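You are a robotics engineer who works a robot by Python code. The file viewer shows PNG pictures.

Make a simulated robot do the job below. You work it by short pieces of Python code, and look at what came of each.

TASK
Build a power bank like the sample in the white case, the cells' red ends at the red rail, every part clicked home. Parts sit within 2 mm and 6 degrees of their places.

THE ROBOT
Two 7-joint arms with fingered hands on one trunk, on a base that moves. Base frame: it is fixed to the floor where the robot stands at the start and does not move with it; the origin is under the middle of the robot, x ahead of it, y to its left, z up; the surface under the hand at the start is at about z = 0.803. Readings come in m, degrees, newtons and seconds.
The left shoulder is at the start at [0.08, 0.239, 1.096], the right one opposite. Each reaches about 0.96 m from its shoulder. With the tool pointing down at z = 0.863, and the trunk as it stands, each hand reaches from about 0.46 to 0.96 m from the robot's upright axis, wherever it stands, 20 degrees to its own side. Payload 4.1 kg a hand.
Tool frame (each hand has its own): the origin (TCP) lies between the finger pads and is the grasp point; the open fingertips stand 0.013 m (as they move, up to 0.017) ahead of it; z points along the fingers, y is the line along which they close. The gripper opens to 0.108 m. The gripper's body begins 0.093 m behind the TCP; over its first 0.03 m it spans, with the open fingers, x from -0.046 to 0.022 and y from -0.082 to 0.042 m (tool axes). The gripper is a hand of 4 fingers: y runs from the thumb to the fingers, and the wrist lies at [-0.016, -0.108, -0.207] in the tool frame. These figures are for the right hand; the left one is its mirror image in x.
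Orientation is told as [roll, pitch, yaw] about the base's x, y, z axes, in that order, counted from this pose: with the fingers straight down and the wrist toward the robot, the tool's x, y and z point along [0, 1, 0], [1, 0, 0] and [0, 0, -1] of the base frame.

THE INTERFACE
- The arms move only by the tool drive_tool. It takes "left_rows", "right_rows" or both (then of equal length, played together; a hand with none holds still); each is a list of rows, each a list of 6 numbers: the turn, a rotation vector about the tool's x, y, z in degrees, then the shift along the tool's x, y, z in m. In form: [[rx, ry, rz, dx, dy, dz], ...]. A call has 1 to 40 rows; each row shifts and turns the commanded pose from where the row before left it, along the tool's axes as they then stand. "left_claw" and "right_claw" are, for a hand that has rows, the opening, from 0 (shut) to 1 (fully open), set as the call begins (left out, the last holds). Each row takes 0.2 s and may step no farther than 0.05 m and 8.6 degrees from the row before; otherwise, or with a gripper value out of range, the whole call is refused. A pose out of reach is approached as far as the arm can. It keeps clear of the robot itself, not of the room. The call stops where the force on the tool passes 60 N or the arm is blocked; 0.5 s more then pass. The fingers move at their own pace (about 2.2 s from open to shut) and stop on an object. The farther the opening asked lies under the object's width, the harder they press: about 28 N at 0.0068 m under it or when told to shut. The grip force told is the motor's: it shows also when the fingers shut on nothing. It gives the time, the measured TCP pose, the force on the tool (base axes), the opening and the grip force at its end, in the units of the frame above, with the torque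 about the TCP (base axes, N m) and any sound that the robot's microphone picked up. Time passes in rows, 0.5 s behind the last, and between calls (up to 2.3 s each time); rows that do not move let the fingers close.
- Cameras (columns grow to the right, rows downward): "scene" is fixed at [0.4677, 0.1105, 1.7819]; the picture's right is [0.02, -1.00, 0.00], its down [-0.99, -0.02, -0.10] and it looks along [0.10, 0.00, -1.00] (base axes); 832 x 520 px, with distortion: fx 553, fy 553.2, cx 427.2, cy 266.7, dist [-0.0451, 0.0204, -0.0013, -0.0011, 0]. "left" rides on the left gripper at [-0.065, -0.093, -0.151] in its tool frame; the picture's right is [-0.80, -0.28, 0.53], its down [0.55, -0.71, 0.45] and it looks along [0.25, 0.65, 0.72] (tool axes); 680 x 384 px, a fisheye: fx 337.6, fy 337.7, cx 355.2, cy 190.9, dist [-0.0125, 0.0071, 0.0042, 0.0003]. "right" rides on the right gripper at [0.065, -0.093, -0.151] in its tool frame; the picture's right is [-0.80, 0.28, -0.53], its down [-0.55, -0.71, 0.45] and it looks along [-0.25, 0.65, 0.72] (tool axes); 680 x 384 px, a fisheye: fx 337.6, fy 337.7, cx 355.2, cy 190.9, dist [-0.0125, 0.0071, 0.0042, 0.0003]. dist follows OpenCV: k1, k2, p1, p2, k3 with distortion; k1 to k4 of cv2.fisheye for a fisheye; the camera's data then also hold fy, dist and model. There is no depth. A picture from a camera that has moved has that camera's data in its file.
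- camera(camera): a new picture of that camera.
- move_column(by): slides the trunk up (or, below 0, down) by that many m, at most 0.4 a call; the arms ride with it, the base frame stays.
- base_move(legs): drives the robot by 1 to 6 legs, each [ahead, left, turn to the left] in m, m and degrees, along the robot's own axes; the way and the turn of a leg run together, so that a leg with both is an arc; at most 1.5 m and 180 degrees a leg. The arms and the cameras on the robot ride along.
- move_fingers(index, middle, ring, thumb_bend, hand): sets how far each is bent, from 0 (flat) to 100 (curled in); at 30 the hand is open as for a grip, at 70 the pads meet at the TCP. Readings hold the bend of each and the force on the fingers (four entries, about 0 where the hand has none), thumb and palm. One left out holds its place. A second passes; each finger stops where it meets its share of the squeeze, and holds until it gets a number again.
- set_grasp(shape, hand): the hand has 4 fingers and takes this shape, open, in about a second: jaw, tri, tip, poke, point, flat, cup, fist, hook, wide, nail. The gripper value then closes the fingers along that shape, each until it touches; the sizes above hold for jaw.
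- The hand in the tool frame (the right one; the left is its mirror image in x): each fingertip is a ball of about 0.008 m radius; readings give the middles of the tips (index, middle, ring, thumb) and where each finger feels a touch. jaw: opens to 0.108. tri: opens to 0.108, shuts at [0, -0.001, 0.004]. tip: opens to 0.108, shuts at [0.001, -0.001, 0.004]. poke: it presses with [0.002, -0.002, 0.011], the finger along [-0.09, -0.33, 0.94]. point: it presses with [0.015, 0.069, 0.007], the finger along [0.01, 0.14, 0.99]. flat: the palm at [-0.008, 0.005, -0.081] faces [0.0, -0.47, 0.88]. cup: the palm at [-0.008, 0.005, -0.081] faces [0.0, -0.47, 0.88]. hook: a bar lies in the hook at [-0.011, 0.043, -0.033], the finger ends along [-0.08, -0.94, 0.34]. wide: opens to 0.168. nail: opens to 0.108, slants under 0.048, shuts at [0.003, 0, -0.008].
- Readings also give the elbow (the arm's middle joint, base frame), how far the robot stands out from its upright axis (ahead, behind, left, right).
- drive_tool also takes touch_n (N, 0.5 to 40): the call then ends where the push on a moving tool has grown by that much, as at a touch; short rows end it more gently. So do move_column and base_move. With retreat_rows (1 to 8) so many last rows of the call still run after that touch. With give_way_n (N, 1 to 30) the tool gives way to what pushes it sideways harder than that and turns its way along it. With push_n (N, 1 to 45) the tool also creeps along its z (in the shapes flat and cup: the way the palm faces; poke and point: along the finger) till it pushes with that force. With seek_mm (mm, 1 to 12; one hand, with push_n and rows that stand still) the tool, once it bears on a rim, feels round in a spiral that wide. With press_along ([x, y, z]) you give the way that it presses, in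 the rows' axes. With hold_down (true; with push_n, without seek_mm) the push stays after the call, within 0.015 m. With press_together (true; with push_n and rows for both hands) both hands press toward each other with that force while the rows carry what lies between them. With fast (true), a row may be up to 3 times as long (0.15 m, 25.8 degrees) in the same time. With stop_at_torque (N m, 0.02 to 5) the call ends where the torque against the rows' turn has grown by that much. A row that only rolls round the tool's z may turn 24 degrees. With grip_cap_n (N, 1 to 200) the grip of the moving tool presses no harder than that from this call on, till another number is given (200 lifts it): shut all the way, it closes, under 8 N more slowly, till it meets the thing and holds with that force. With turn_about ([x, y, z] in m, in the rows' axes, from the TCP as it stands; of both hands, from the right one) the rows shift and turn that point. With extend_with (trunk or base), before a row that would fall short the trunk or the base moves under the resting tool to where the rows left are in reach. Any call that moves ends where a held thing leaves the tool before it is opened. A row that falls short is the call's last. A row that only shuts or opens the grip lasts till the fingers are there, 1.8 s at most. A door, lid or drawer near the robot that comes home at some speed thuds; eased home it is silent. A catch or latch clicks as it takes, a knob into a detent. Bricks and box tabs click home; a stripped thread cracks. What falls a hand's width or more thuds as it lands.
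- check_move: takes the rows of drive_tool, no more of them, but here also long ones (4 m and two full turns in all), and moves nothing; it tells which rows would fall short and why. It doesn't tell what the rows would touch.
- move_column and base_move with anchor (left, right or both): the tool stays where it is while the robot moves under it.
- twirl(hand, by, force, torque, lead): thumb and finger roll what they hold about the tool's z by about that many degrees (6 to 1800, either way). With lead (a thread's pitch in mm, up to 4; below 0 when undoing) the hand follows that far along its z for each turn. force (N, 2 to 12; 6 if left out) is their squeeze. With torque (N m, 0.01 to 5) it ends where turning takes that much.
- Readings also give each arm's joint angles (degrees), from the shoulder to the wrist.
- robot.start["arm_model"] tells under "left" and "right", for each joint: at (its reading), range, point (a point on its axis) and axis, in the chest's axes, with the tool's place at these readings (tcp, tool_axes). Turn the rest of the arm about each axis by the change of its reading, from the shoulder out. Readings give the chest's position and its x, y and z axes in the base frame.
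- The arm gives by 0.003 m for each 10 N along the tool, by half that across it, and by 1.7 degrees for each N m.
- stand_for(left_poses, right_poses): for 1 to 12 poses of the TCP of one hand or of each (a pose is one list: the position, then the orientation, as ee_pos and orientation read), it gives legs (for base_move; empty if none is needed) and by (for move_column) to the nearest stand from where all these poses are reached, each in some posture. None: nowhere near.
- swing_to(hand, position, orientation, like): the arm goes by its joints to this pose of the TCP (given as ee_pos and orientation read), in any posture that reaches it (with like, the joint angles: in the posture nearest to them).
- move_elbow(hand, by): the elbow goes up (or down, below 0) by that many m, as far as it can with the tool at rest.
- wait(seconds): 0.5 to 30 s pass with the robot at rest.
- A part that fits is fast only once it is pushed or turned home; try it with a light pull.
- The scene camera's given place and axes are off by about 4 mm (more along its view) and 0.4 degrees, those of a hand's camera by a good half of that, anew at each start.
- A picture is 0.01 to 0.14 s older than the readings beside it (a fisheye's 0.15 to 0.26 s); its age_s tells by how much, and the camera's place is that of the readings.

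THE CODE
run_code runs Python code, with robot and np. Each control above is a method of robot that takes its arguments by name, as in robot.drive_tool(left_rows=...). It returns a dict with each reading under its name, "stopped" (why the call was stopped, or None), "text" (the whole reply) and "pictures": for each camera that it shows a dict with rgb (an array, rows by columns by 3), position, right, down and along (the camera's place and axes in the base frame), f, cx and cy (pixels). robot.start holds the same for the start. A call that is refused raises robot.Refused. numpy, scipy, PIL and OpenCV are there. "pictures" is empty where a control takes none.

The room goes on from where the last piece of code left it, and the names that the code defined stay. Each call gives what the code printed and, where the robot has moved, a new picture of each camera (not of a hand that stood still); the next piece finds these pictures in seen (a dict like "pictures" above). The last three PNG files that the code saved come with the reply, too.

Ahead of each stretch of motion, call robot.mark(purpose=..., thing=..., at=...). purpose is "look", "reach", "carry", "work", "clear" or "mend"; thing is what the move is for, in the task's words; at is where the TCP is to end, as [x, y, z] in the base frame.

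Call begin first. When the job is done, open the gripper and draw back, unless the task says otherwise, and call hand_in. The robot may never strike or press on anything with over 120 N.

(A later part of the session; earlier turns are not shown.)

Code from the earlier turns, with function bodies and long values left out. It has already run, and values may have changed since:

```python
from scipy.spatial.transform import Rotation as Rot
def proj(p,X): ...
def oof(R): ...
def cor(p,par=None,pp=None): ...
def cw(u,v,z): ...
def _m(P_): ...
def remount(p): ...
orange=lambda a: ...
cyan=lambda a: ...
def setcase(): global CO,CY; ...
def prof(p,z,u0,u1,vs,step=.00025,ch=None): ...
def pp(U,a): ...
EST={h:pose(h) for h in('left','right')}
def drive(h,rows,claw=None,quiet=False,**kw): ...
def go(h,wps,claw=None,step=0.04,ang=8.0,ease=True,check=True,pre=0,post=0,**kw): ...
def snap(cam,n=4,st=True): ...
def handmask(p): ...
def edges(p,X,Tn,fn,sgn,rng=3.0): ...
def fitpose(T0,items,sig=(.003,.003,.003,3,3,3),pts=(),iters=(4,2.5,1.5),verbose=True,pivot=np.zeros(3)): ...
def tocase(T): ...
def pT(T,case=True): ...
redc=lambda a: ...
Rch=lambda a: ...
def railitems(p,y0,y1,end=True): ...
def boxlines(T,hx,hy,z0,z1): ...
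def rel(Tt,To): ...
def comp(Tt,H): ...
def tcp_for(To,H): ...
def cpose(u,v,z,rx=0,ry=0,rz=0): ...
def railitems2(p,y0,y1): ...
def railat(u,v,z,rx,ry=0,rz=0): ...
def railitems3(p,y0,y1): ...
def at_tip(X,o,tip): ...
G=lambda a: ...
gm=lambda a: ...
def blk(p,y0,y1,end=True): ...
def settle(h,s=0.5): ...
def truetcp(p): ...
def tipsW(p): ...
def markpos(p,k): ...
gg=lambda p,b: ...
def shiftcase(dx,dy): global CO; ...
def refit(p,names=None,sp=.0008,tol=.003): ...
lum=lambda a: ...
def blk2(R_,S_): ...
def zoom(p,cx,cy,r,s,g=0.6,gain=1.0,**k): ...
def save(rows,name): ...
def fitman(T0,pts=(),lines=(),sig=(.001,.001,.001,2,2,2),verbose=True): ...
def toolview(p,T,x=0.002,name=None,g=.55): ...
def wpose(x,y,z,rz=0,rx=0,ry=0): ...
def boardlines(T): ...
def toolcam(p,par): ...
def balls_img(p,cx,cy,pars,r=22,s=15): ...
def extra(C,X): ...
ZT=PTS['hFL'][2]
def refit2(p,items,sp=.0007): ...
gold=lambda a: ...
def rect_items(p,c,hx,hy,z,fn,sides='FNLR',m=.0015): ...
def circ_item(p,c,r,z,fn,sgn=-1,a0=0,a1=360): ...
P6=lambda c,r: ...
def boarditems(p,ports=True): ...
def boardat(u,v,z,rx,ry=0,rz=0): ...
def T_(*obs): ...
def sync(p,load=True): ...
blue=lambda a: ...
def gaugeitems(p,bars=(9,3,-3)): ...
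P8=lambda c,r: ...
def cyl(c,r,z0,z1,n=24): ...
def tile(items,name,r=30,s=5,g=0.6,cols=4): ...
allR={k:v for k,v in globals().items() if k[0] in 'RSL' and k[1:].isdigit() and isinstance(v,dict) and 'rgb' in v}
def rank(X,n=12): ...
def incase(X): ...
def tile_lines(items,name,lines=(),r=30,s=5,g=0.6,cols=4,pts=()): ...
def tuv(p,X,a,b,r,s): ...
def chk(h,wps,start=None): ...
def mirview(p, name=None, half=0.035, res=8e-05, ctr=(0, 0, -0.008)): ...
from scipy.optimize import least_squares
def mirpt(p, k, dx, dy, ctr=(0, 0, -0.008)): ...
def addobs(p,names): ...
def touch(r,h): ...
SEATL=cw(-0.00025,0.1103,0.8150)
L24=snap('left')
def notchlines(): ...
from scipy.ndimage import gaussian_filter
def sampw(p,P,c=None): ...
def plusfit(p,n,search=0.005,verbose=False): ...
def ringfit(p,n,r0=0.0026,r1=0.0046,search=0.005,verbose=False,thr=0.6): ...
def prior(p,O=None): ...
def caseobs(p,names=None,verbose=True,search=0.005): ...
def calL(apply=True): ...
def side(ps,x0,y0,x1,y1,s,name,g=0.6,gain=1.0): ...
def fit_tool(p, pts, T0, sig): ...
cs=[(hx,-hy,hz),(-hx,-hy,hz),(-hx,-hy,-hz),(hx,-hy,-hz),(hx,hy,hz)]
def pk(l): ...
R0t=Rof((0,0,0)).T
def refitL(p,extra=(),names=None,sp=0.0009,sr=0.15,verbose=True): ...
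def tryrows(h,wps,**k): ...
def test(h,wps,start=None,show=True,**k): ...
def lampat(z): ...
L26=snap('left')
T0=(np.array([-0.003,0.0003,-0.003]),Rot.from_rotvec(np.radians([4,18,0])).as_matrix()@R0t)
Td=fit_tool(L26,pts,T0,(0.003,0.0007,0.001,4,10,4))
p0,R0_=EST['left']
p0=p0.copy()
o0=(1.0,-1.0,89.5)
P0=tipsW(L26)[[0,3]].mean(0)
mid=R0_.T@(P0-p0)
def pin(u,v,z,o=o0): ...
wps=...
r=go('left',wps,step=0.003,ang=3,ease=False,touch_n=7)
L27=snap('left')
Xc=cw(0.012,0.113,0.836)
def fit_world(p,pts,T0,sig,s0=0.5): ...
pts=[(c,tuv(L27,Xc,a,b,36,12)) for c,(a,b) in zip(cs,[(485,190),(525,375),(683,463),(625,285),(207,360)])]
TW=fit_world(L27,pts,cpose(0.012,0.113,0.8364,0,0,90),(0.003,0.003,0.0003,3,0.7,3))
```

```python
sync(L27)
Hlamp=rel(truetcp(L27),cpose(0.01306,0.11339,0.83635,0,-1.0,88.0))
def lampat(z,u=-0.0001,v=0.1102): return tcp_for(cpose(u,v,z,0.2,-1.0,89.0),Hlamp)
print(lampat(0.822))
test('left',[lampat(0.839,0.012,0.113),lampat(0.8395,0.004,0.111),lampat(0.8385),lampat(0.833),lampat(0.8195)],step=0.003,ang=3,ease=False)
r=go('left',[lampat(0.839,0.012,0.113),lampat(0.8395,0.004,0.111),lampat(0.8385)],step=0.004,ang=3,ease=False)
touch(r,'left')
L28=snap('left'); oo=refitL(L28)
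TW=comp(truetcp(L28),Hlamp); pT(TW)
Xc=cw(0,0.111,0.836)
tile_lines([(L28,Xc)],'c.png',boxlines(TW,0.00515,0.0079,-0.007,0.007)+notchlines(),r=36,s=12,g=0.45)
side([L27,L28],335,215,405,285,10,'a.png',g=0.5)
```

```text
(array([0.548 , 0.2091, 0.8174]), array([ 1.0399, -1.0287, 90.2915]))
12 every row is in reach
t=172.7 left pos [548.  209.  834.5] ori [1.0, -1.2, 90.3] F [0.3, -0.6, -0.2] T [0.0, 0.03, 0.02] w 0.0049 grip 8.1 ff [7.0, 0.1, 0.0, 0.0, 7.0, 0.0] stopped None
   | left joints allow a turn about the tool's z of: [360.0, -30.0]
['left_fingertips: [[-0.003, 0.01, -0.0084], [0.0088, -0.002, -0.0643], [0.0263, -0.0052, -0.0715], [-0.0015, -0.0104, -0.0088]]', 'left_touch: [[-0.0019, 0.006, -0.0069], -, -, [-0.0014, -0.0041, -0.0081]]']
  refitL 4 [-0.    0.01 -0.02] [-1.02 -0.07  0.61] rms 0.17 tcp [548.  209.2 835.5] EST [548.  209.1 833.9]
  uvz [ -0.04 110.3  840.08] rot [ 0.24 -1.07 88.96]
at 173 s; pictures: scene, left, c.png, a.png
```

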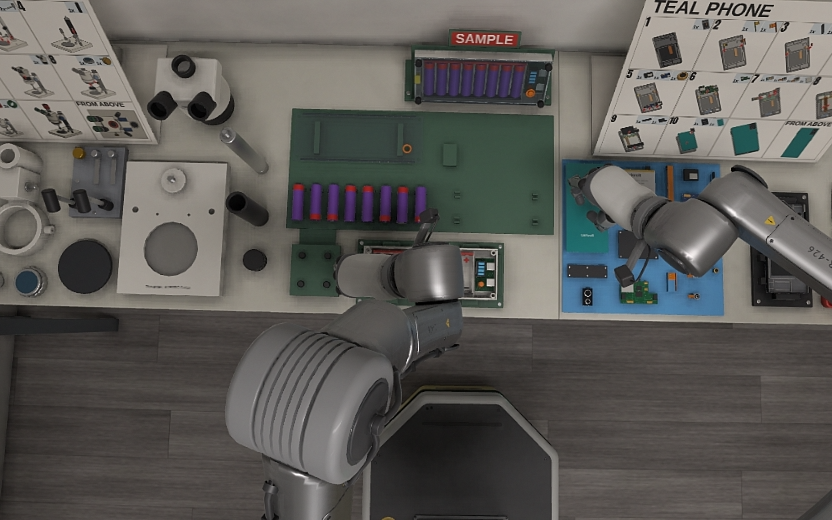

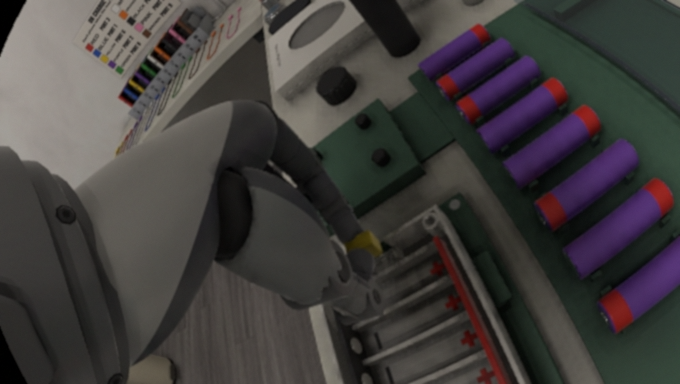

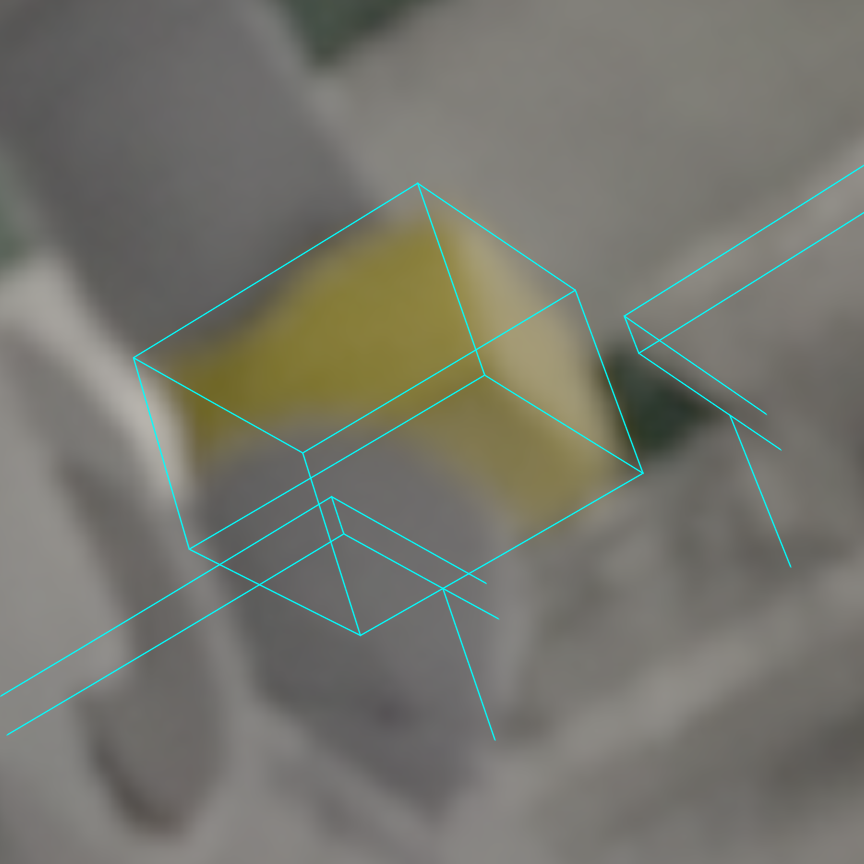

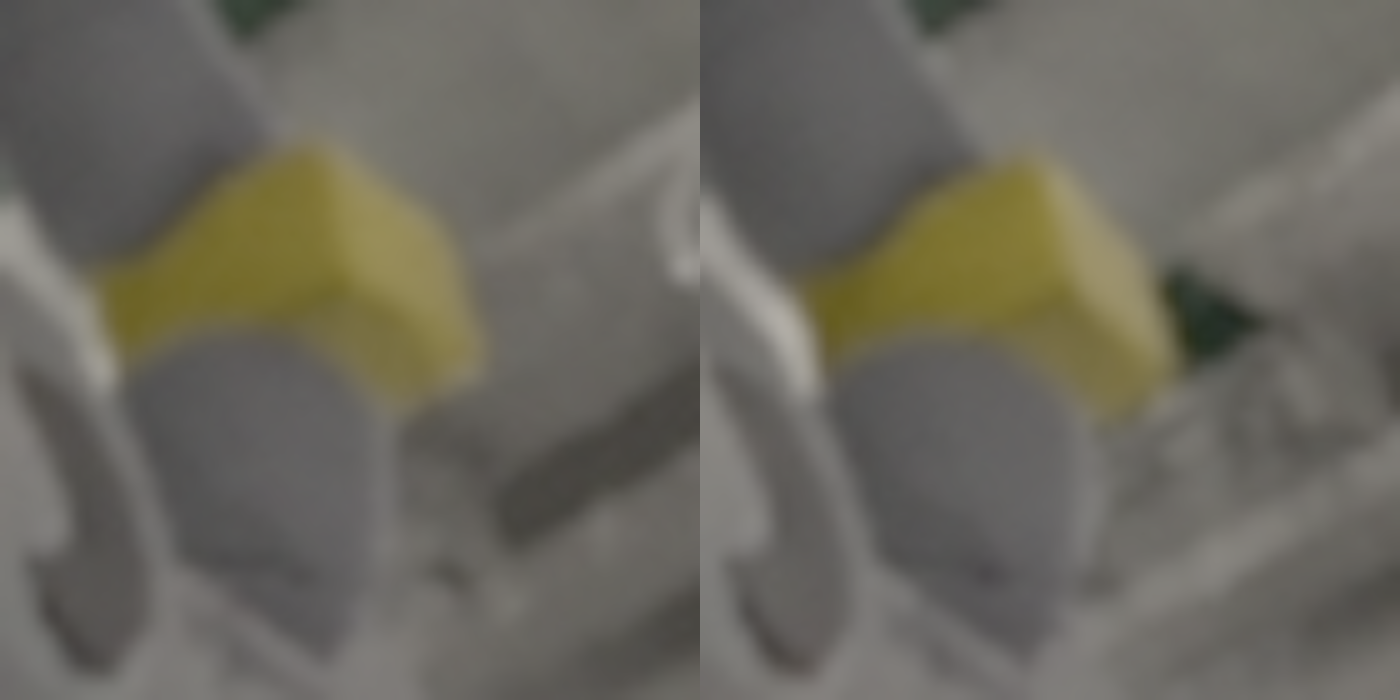

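```python
def pk2(l,x0=335,y0=215,s=10): return [(c,np.array([x0+(a+0.5)/s-0.5,y0+(b+0.5)/s-0.5])) for c,(a,b) in zip(cs,l)]
Ta=fit_world(L27,pk2([(318,140),(348,290),(485,362),(437,218),(90,283)]),cpose(0.012,0.113,0.8364,0,0,89),(0.003,0.003,0.0003,3,0.7,3))
Tb=fit_world(L28,pk2([(338,155),(375,308),(480,385),(440,255),(105,292)]),cpose(0,0.1103,0.8395,6,-1,88),(0.003,0.0005,0.0005,5,2,3))
def corners(TW):
    for nm,c in [('far bot outer',(0.00515,-0.0079,-0.007)),('near bot outer',(0.00515,0.0079,-0.007)),('far top outer',(0.00515,-0.0079,0.007))]:
        print(' ',nm,incase(TW[0]+TW[1]@c).round(1),end='')
    print()
corners(Tb)
tile_lines([(L28,Xc)],'c.png',boxlines(Tb,0.00515,0.0079,-0.007,0.007)+notchlines(),r=36,s=12,g=0.45)
# notch width from the near-top-down right-camera views
for k in ('R4','R6','R11','R13'):
    p=allR[k]; us=np.arange(-0.014,0.0141,0.0001)
    P=np.array([[cw(u,v,ZT) for u in us] for v in (0.1137,0.1141,0.1145)])
    f=sampw(p,P)[0].mean(0).sum(-1); g=np.gradient(gaussian_filter(f,2))
    print(k,'near',round(us[:120][g[:120].argmin()]*1000,2),'far',round(us[160:][g[160:].argmax()]*1000,2))
```

```text
sd [0.17 0.26 0.3  1.11 0.59 0.96] res [-1.  -0.3  1.2 -0.   0.5  0.6  0.   0.4 -0.9 -0.6]
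  uvz [ 13.09 113.64 836.29] rot [-0.55 -1.13 87.71]
sd [0.21 0.3  0.41 1.15 0.94 1.01] res [-0.7  0.   0.7 -0.1  1.2  1.   0.  -0.4 -1.4 -0.7]
  uvz [ -0.5  110.08 838.88] rot [ 4.94 -0.71 88.64]
  far bot outer [  6.9 115.2 831.3]  near bot outer [ -8.8 115.5 832.6]  far top outer [  8.1 114.9 845.2]
R4 near -8.6 far 8.1
R6 near -8.3 far 8.4
R11 near -8.4 far 8.4
R13 near -8.5 far 8.4
at 173 s; pictures: c.png
```

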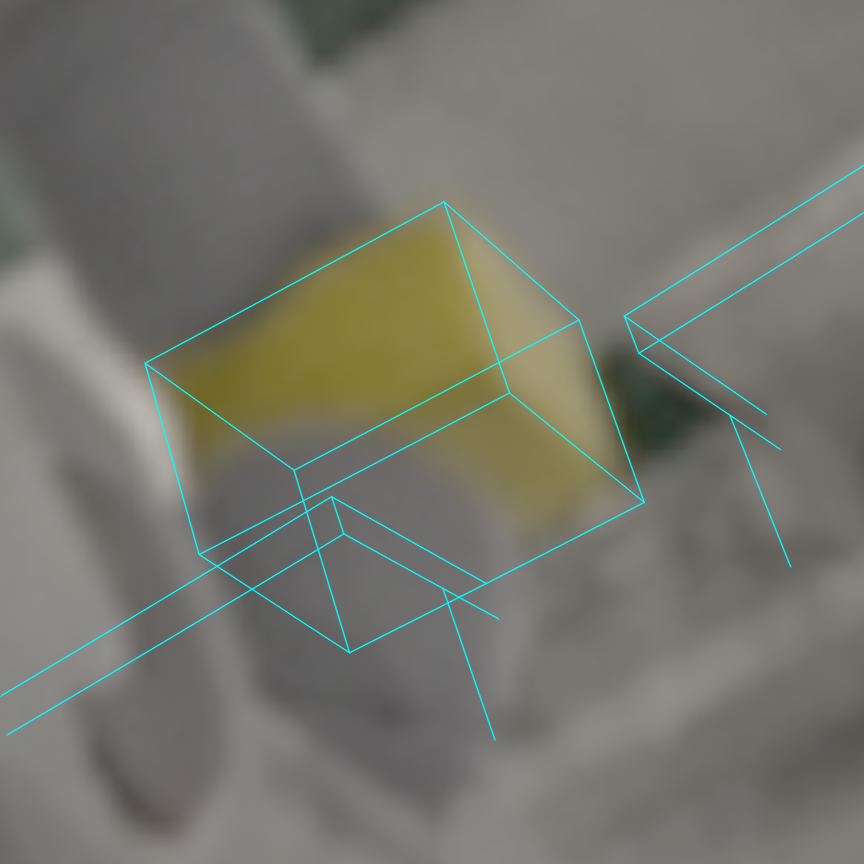

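```python
sync(L28)
Hlamp=rel(truetcp(L28),Tb)
def lampB(ub,zb,roll=6.0,v=0.1102):   # bottom centre at (ub,zb)
    T=cpose(ub,v,zb,roll,-0.7,89.2); T=(T[0]+T[1]@[0,0,0.007],T[1]); return tcp_for(T,Hlamp)
print(lampB(-0.0002,0.8297),EST['left'][0])
r=go('left',[lampB(-0.0003,0.8312),lampB(-0.0002,0.8297)],step=0.0015,ang=2,ease=False,touch_n=3)
L29=snap('left'); oo=refitL(L29)
TW=comp(truetcp(L29),Hlamp); pT(TW); corners(TW)
tile_lines([(L29,Xc)],'c.png',boxlines(TW,0.00515,0.0079,-0.007,0.007)+notchlines(),r=36,s=12,g=0.45)
side([L28,L29],335,215,405,285,10,'a.png',g=0.5)
```

```text
(array([0.549 , 0.2092, 0.8334]), array([ 2.1358, -1.1254, 90.8057])) [0.548  0.2092 0.8355]
t=174.1 left pos [547.2 210.1 834.2] ori [1.9, -1.1, 90.7] F [0.4, -0.9, -0.4] T [-0.04, 0.0, -0.04] w 0.0052 grip 8.2 ff [6.6, 0.0, 0.1, 0.0, 6.6, 0.0] stopped None
   | left joints allow a turn about the tool's z of: [360.0, -30.0]
  refitL 4 [ 0.03  0.02 -0.  ] [ 0.77 -0.67 -0.78] rms 0.53 tcp [549.  209.6 833.5] EST [549.  209.2 833.4]
  uvz [  0.53 110.54 836.8 ] rot [ 5.85 -0.71 89.06]
  far bot outer [  7.8 115.7 829.1]  near bot outer [ -8.  115.9 830.7]  far top outer [  9.2 115.5 843. ]
at 175 s; pictures: scene, c.png, a.png
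```

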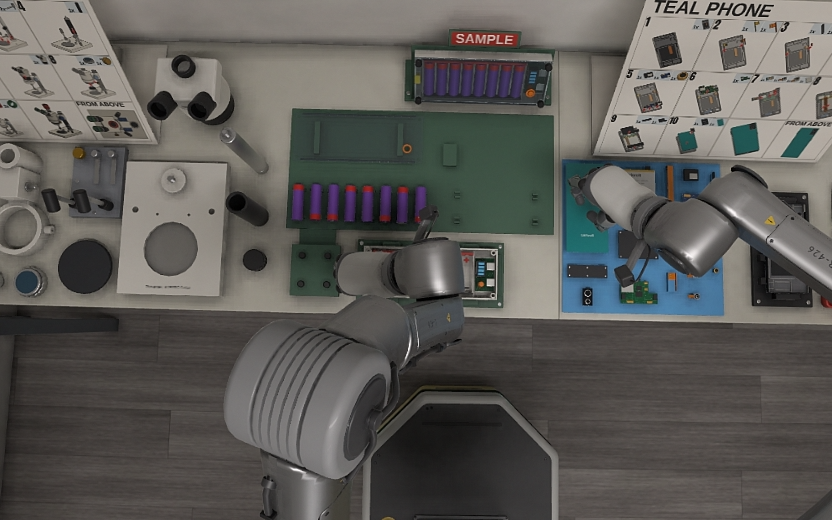

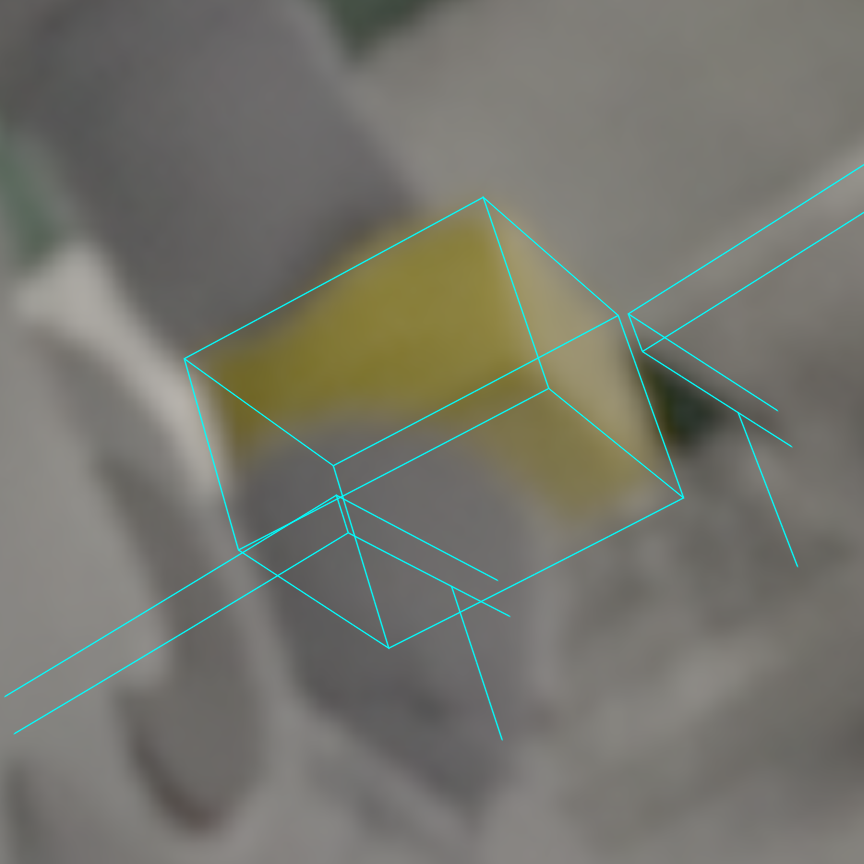

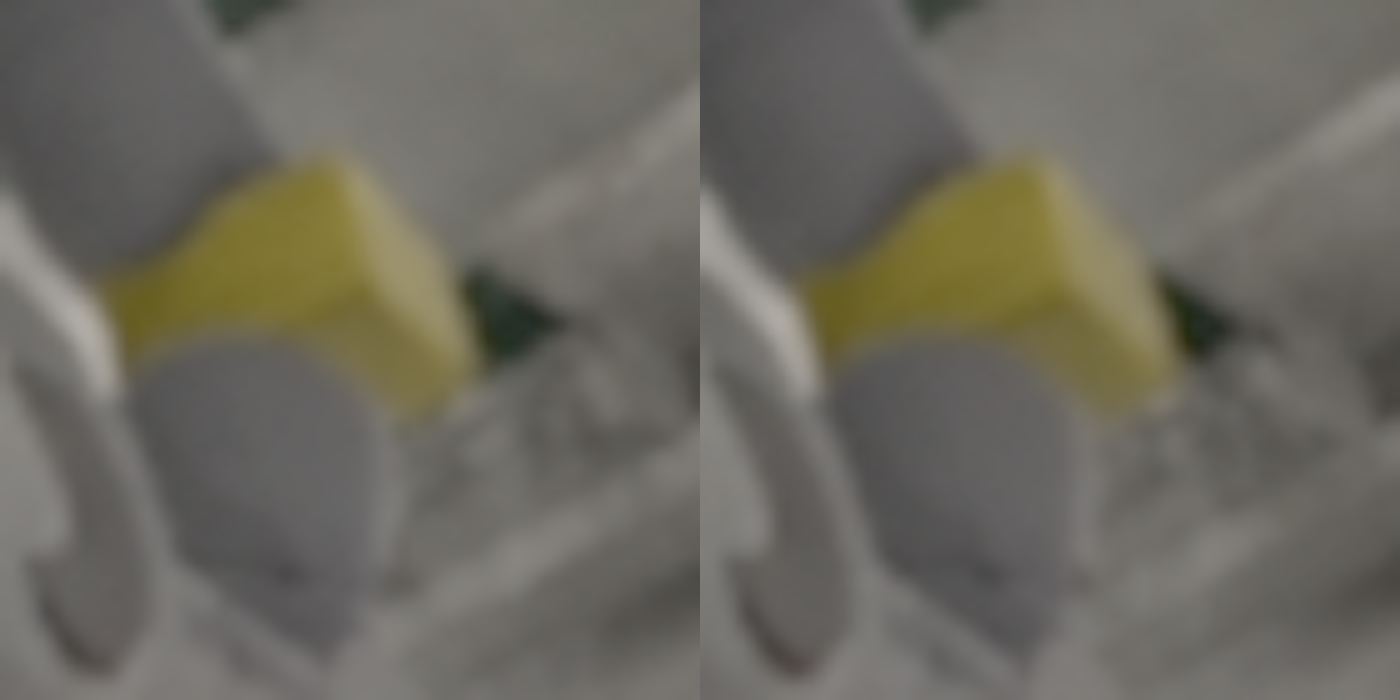

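```python
sync(L29)
robot.mark(purpose='carry',thing='lamp',at=[float(x) for x in lampB(-0.0005,0.815,4.8)[0]])
r=go('left',[lampB(0.0000,0.8278),lampB(-0.0001,0.8260),lampB(-0.0005,0.821,4.9,0.1101),lampB(-0.0005,0.8135,4.9,0.1101)],step=0.0015,ang=2,ease=False,touch_n=3)
touch(r,'left')
L30=snap('left'); oo=refitL(L30)
TW=comp(truetcp(L30),Hlamp); pT(TW); corners(TW)
tile_lines([(L30,Xc-[0,0,0.008])],'c.png',boxlines(TW,0.00515,0.0079,-0.007,0.007)+notchlines(),r=36,s=12,g=0.45)
side([L29,L30],335,215,405,285,10,'a.png',g=0.5)
```

```text
t=176.1 left pos [547.1 208.1 832. ] ori [2.0, -1.2, 90.8] F [1.0, 0.2, 0.7] T [0.0, 0.01, 0.0] w 0.005 grip 8.6 ff [6.5, 0.0, 0.0, 0.1, 6.4, 0.0] stopped stopped in row 5 (left hand): the force on the tool changed by as much as was asked; the commanded pose now lies on the row's line, as far along as the tool got
   | left joints allow a turn about the tool's z of: [360.0, -30.0]
   | stopped in row 5 (left hand): the force on the tool changed by as much as was asked; the commanded pose now lies on the row's line, as far along as the tool got
['left_fingertips: [[-0.0035, 0.0107, -0.0073], [0.0088, -0.002, -0.0643], [0.0263, -0.0052, -0.0715], [-0.0024, -0.0115, -0.0093]]', 'left_touch: [[-0.0025, 0.0055, -0.0069], -, -, [-0.0018, -0.0032, -0.0093]]']
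  refitL 4 [ 0.02  0.03 -0.03] [ 1.03  0.11 -0.78] rms 0.49 tcp [549.2 208.6 831.6] EST [547.1 208.1 832. ]
  uvz [  0.71 109.52 834.9 ] rot [ 5.86 -0.7  89.14]
  far bot outer [  7.9 114.7 827.2]  near bot outer [ -7.8 114.9 828.8]  far top outer [  9.4 114.5 841.1]
at 177 s; pictures: scene, c.png, a.png
```

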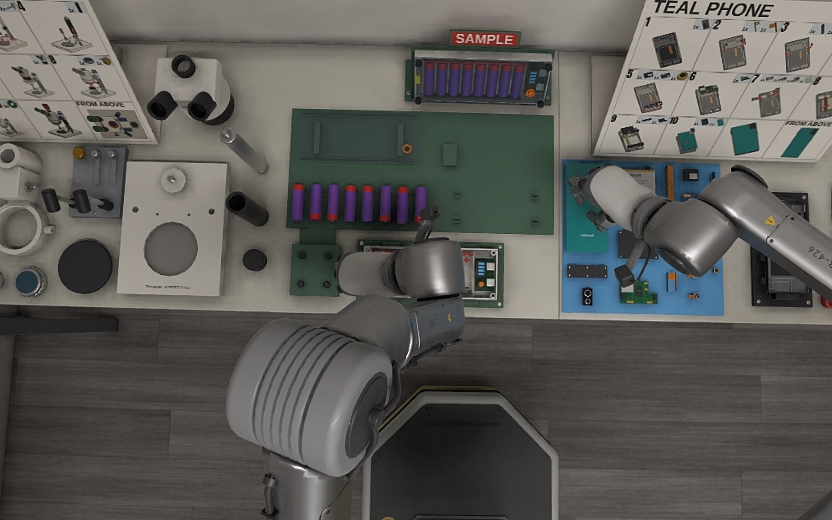

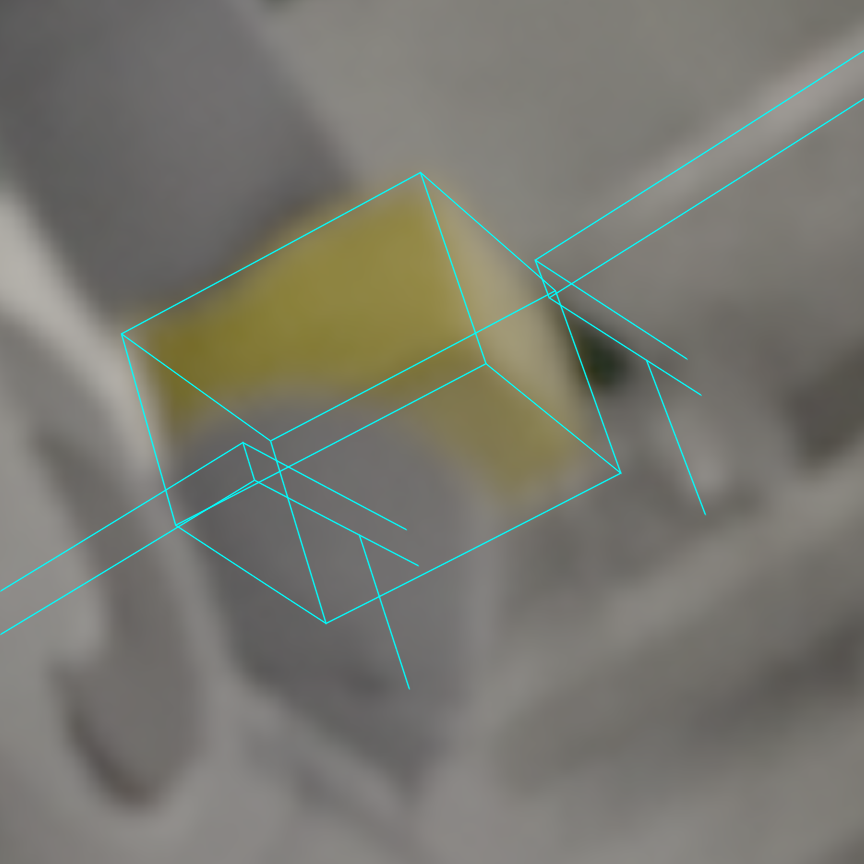

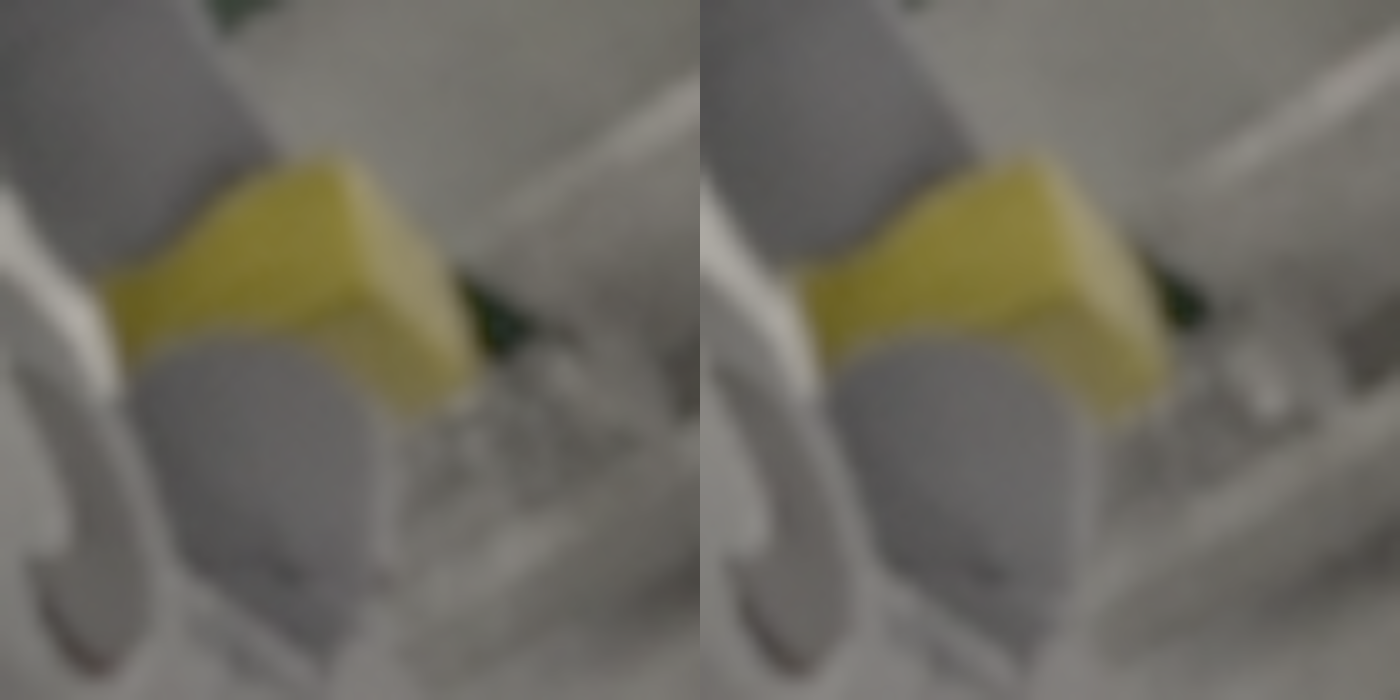

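```python
sync(L30); p0,Rr=EST['left']; p0=p0.copy(); o0=tuple(oof(Rr))
robot.mark(purpose='mend',thing='lamp',at=[float(x) for x in p0+[0.0012,0.0004,0.0007]])
r=go('left',[(p0+[0.0002,0.0002,0.0008],o0),(p0+[0.0013,0.0005,0.0007],o0)],step=0.001,ease=False,post=3)
print([l for l in r['text'].split('\n') if 'left_mean' in l])
L31=snap('left'); oo=refitL(L31)
TW=comp(truetcp(L31),Hlamp); pT(TW); corners(TW)
tile_lines([(L31,Xc-[0,0,0.004])],'c.png',boxlines(TW,0.00515,0.0079,-0.007,0.007)+notchlines(),r=30,s=15,g=0.45)
side([L29,L30,L31],335,215,405,285,7,'a.png',g=0.5)
```

```text
t=178.3 left pos [547.6 209.5 831.8] ori [1.9, -1.2, 90.8] F [0.4, -0.8, 0.3] T [0.01, 0.02, -0.02] w 0.0056 grip 8.5 ff [6.8, 0.0, 0.0, 0.1, 6.7, 0.0] stopped None
   | left joints allow a turn about the tool's z of: [360.0, -30.0]
['left_mean force: [-0.32, -0.07, 0.13]']
  refitL 4 [ 0.05 -0.01  0.04] [ 0.94 -0.   -1.08] rms 0.73 tcp [549.6 209.9 831.1] EST [550.5 209.1 832.3]
  uvz [  1.09 110.82 834.41] rot [ 5.82 -0.73 89.21]
  far bot outer [  8.3 116.  826.7]  near bot outer [ -7.4 116.2 828.3]  far top outer [  9.7 115.8 840.6]
at 179 s; pictures: scene, c.png, a.png
```

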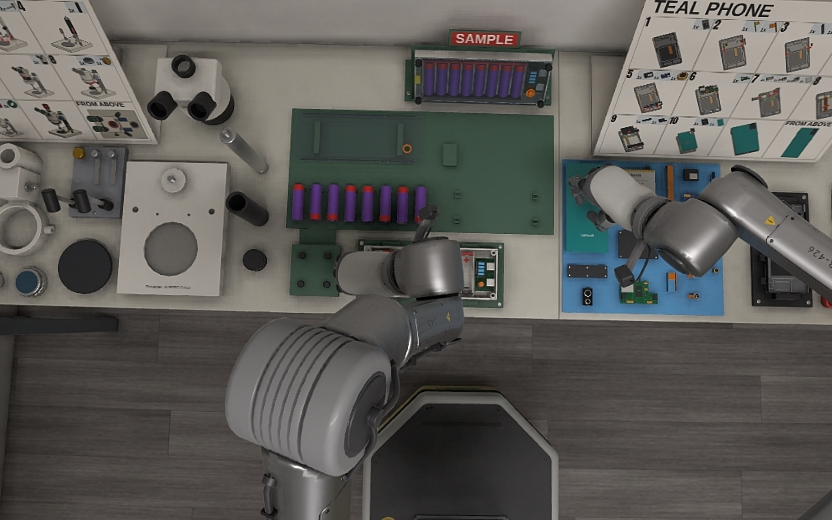

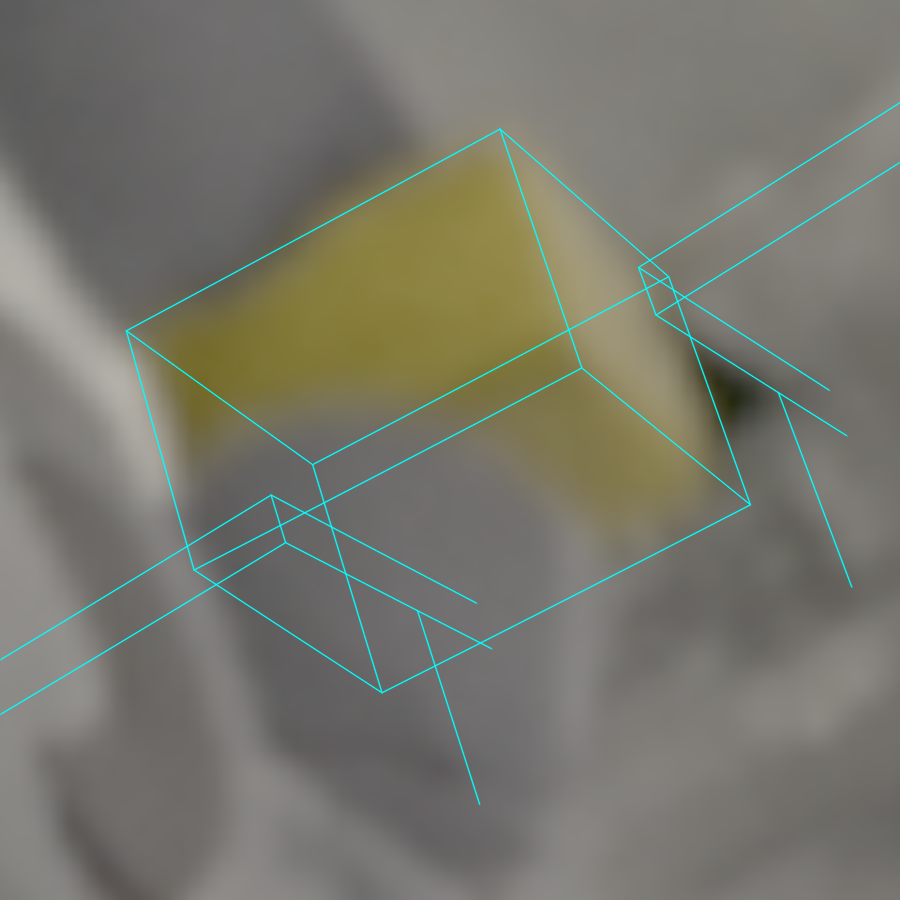

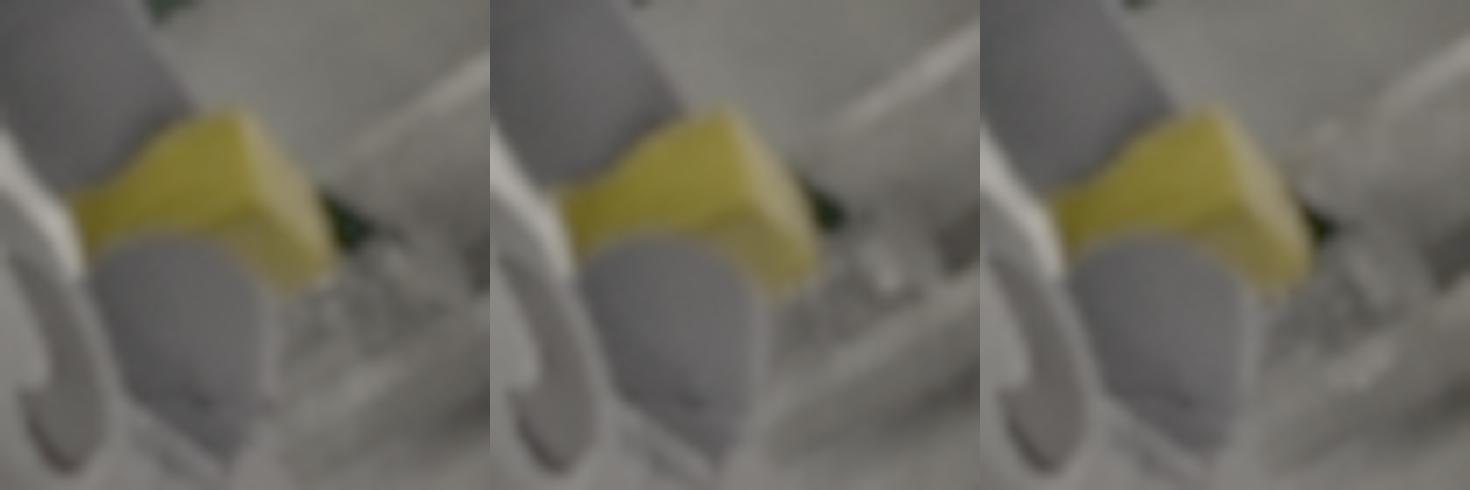

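```python
sync(L31); p0,Rr=EST['left']; p0=p0.copy(); o0=np.array(oof(Rr)); o1=tuple(o0+[-0.9,0,0])
robot.mark(purpose='carry',thing='lamp',at=[float(x) for x in p0+[-0.001,-0.0006,-0.0124]])
r=go('left',[(p0+[-0.0001,-0.0002,-0.002],tuple(o0)),(p0+[-0.0008,-0.0006,-0.007],o1),(p0+[-0.001,-0.0006,-0.0145],o1)],step=0.0015,ang=2,ease=False,touch_n=5)
touch(r,'left')
L32=snap('left'); oo=refitL(L32)
TW=comp(truetcp(L32),Hlamp); pT(TW); corners(TW)
tile_lines([(L32,Xc-[0,0,0.012])],'c.png',boxlines(cpose(-0.00005,0.1103,0.822,0,0,90),0.00515,0.0079,-0.007,0.007)+notchlines(),r=30,s=15,g=0.45)
side([L31,L32],335,215,405,285,10,'a.png',g=0.5)
```

```text
t=181.2 left pos [549.1 210.6 821. ] ori [1.1, -1.3, 90.9] F [-0.4, 0.2, 2.2] T [-0.01, 0.0, 0.02] w 0.0052 grip 8.2 ff [7.1, 0.0, 0.0, 0.0, 7.1, 0.1] stopped stopped in row 9 (left hand): the force on the tool changed by as much as was asked; the commanded pose now lies on the row's line, as far along as the tool got
   | left joints allow a turn about the tool's z of: [360.0, -30.0]
   | stopped in row 9 (left hand): the force on the tool changed by as much as was asked; the commanded pose now lies on the row's line, as far along as the tool got
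['left_fingertips: [[-0.0031, 0.0101, -0.0079], [0.0088, -0.002, -0.0643], [0.0263, -0.0052, -0.0715], [-0.0023, -0.0112, -0.009]]', 'left_touch: [[-0.0014, 0.0064, -0.0067], -, -, [-0.0019, -0.0039, -0.0078]]']
  refitL 4 [ 0.04 -0.03  0.03] [-1.64 -0.8   0.71] rms 0.82 tcp [548.4 209.8 822.1] EST [549.1 210.6 821. ]
  uvz [ -0.14 110.71 825.48] rot [ 5.01 -0.85 89.29]
  far bot outer [  7.2 115.9 817.9]  near bot outer [ -8.6 116.1 819.3]  far top outer [  8.4 115.7 831.8]
at 182 s; pictures: scene, left, c.png, a.png
```

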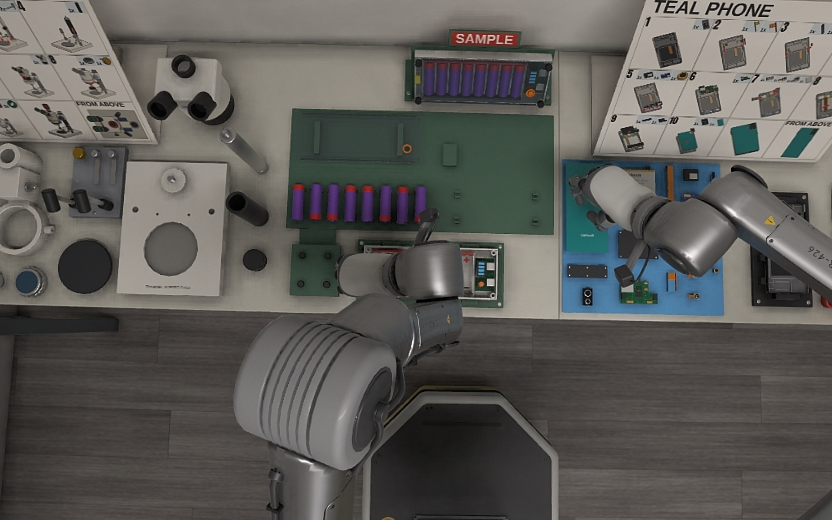

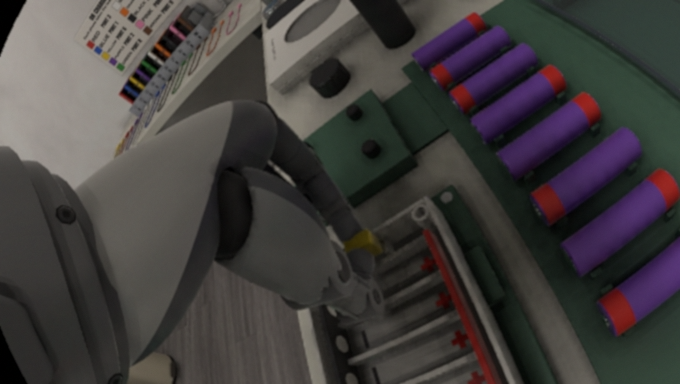

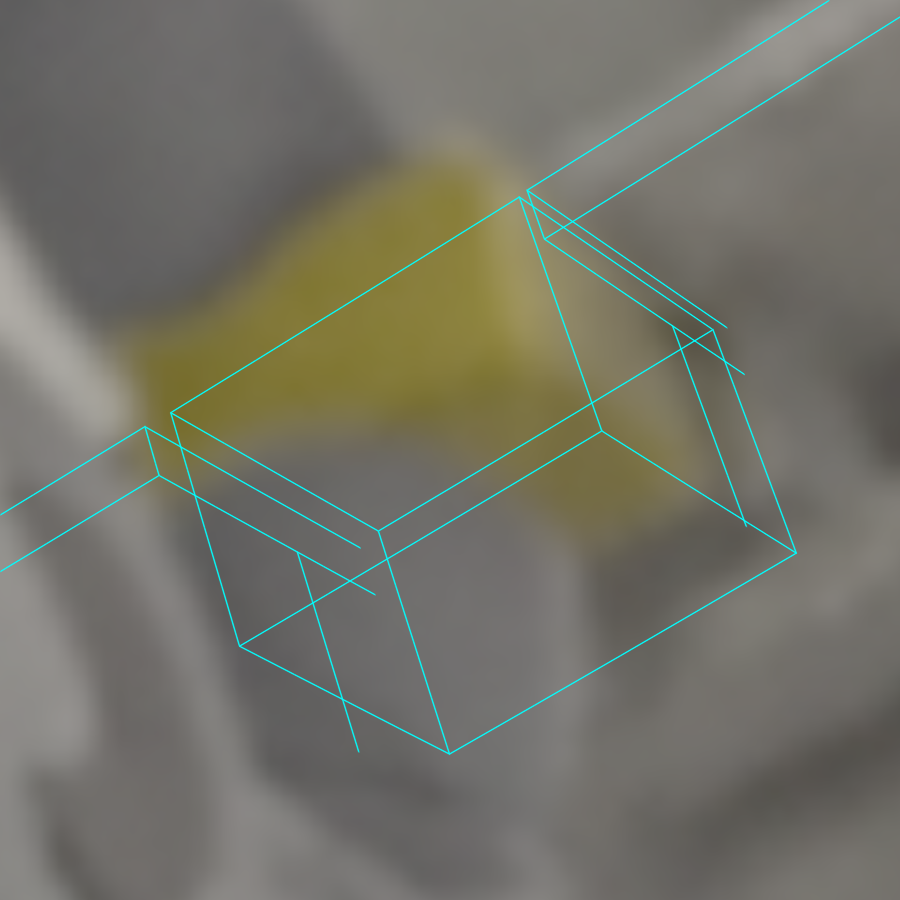

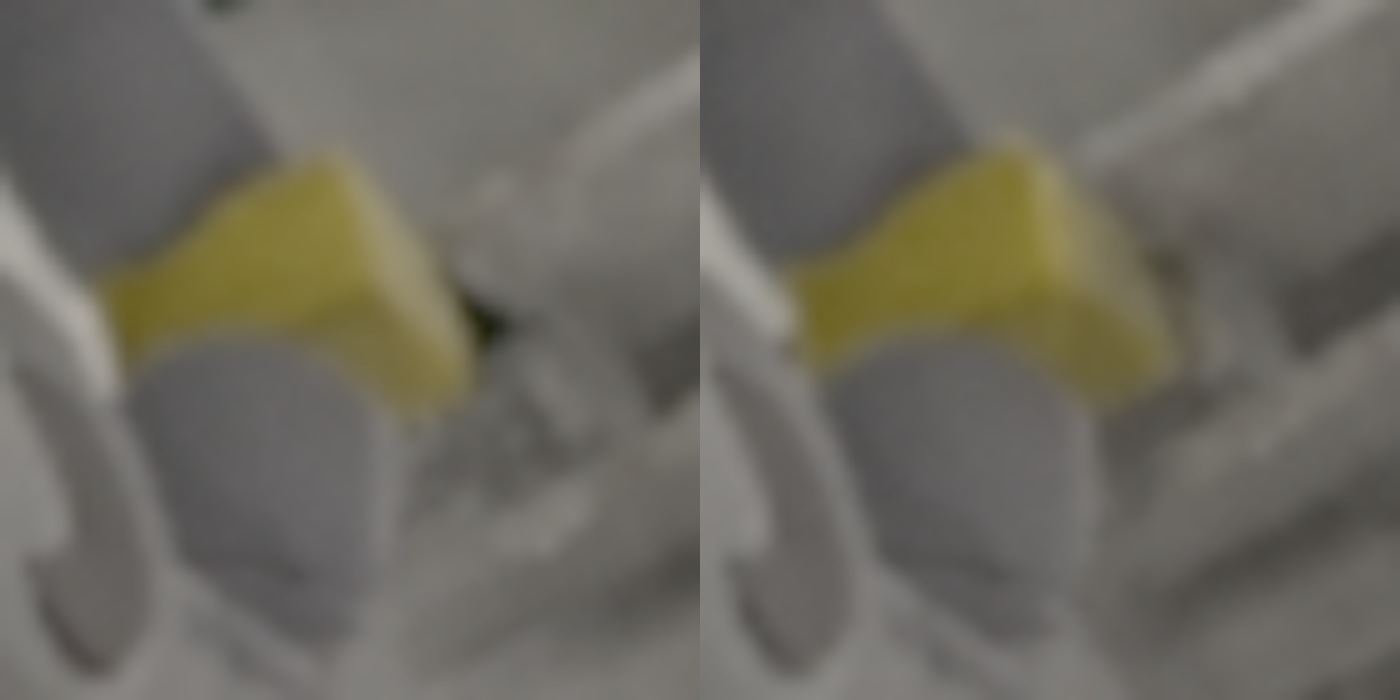

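```python
sync(L32,load=False); p0,Rr=EST['left']; p0=p0.copy(); o0=np.array(oof(Rr)); o1=tuple(o0+[0,0,1.5])
robot.mark(purpose='work',thing='lamp',at=[float(x) for x in p0+[0.0007,-0.0003,-0.005]])
r=go('left',[(p0+[0.0001,0,0.0013],tuple(o0)),(p0+[0.0008,-0.0003,0.0012],o1),(p0+[0.0008,-0.0003,-0.001],o1),(p0+[0.0007,-0.0003,-0.007],o1)],step=0.001,ang=1.5,ease=False,touch_n=7)
touch(r,'left')
L33=snap('left'); oo=refitL(L33)
tile_lines([(L33,Xc-[0,0,0.012])],'c.png',boxlines(cpose(-0.00005,0.1103,0.822,0,0,90),0.00515,0.0079,-0.007,0.007)+notchlines(),r=30,s=15,g=0.45)
side([L32,L33],335,215,405,285,10,'a.png',g=0.5)
```

```text
t=184.6 left pos [548.5 209.3 816.8] ori [0.9, -1.3, 92.1] F [-3.6, -0.1, 2.6] T [-0.01, -0.03, 0.02] w 0.005 grip 7.8 ff [6.6, 0.1, 0.1, 0.0, 7.9, 0.0] stopped stopped in row 11 (left hand): the force on the tool changed by as much as was asked; the commanded pose now lies on the row's line, as far along as the tool got
   | left joints allow a turn about the tool's z of: [360.0, -20.0]
   | stopped in row 11 (left hand): the force on the tool changed by as much as was asked; the commanded pose now lies on the row's line, as far along as the tool got
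['left_fingertips: [[-0.0039, 0.01, -0.0073], [0.0088, -0.002, -0.0643], [0.0263, -0.0052, -0.0715], [-0.0021, -0.0105, -0.0085]]', 'left_touch: [[-0.0034, 0.0053, -0.0077], -, -, [-0.0024, -0.0055, -0.0067]]']
  refitL 4 [ 0.06 -0.02  0.11] [-0.33  0.13  0.38] rms 0.74 tcp [549.2 209.8 817.6] EST [548.5 209.3 816.8]
at 185 s; pictures: scene, left, c.png, a.png
```

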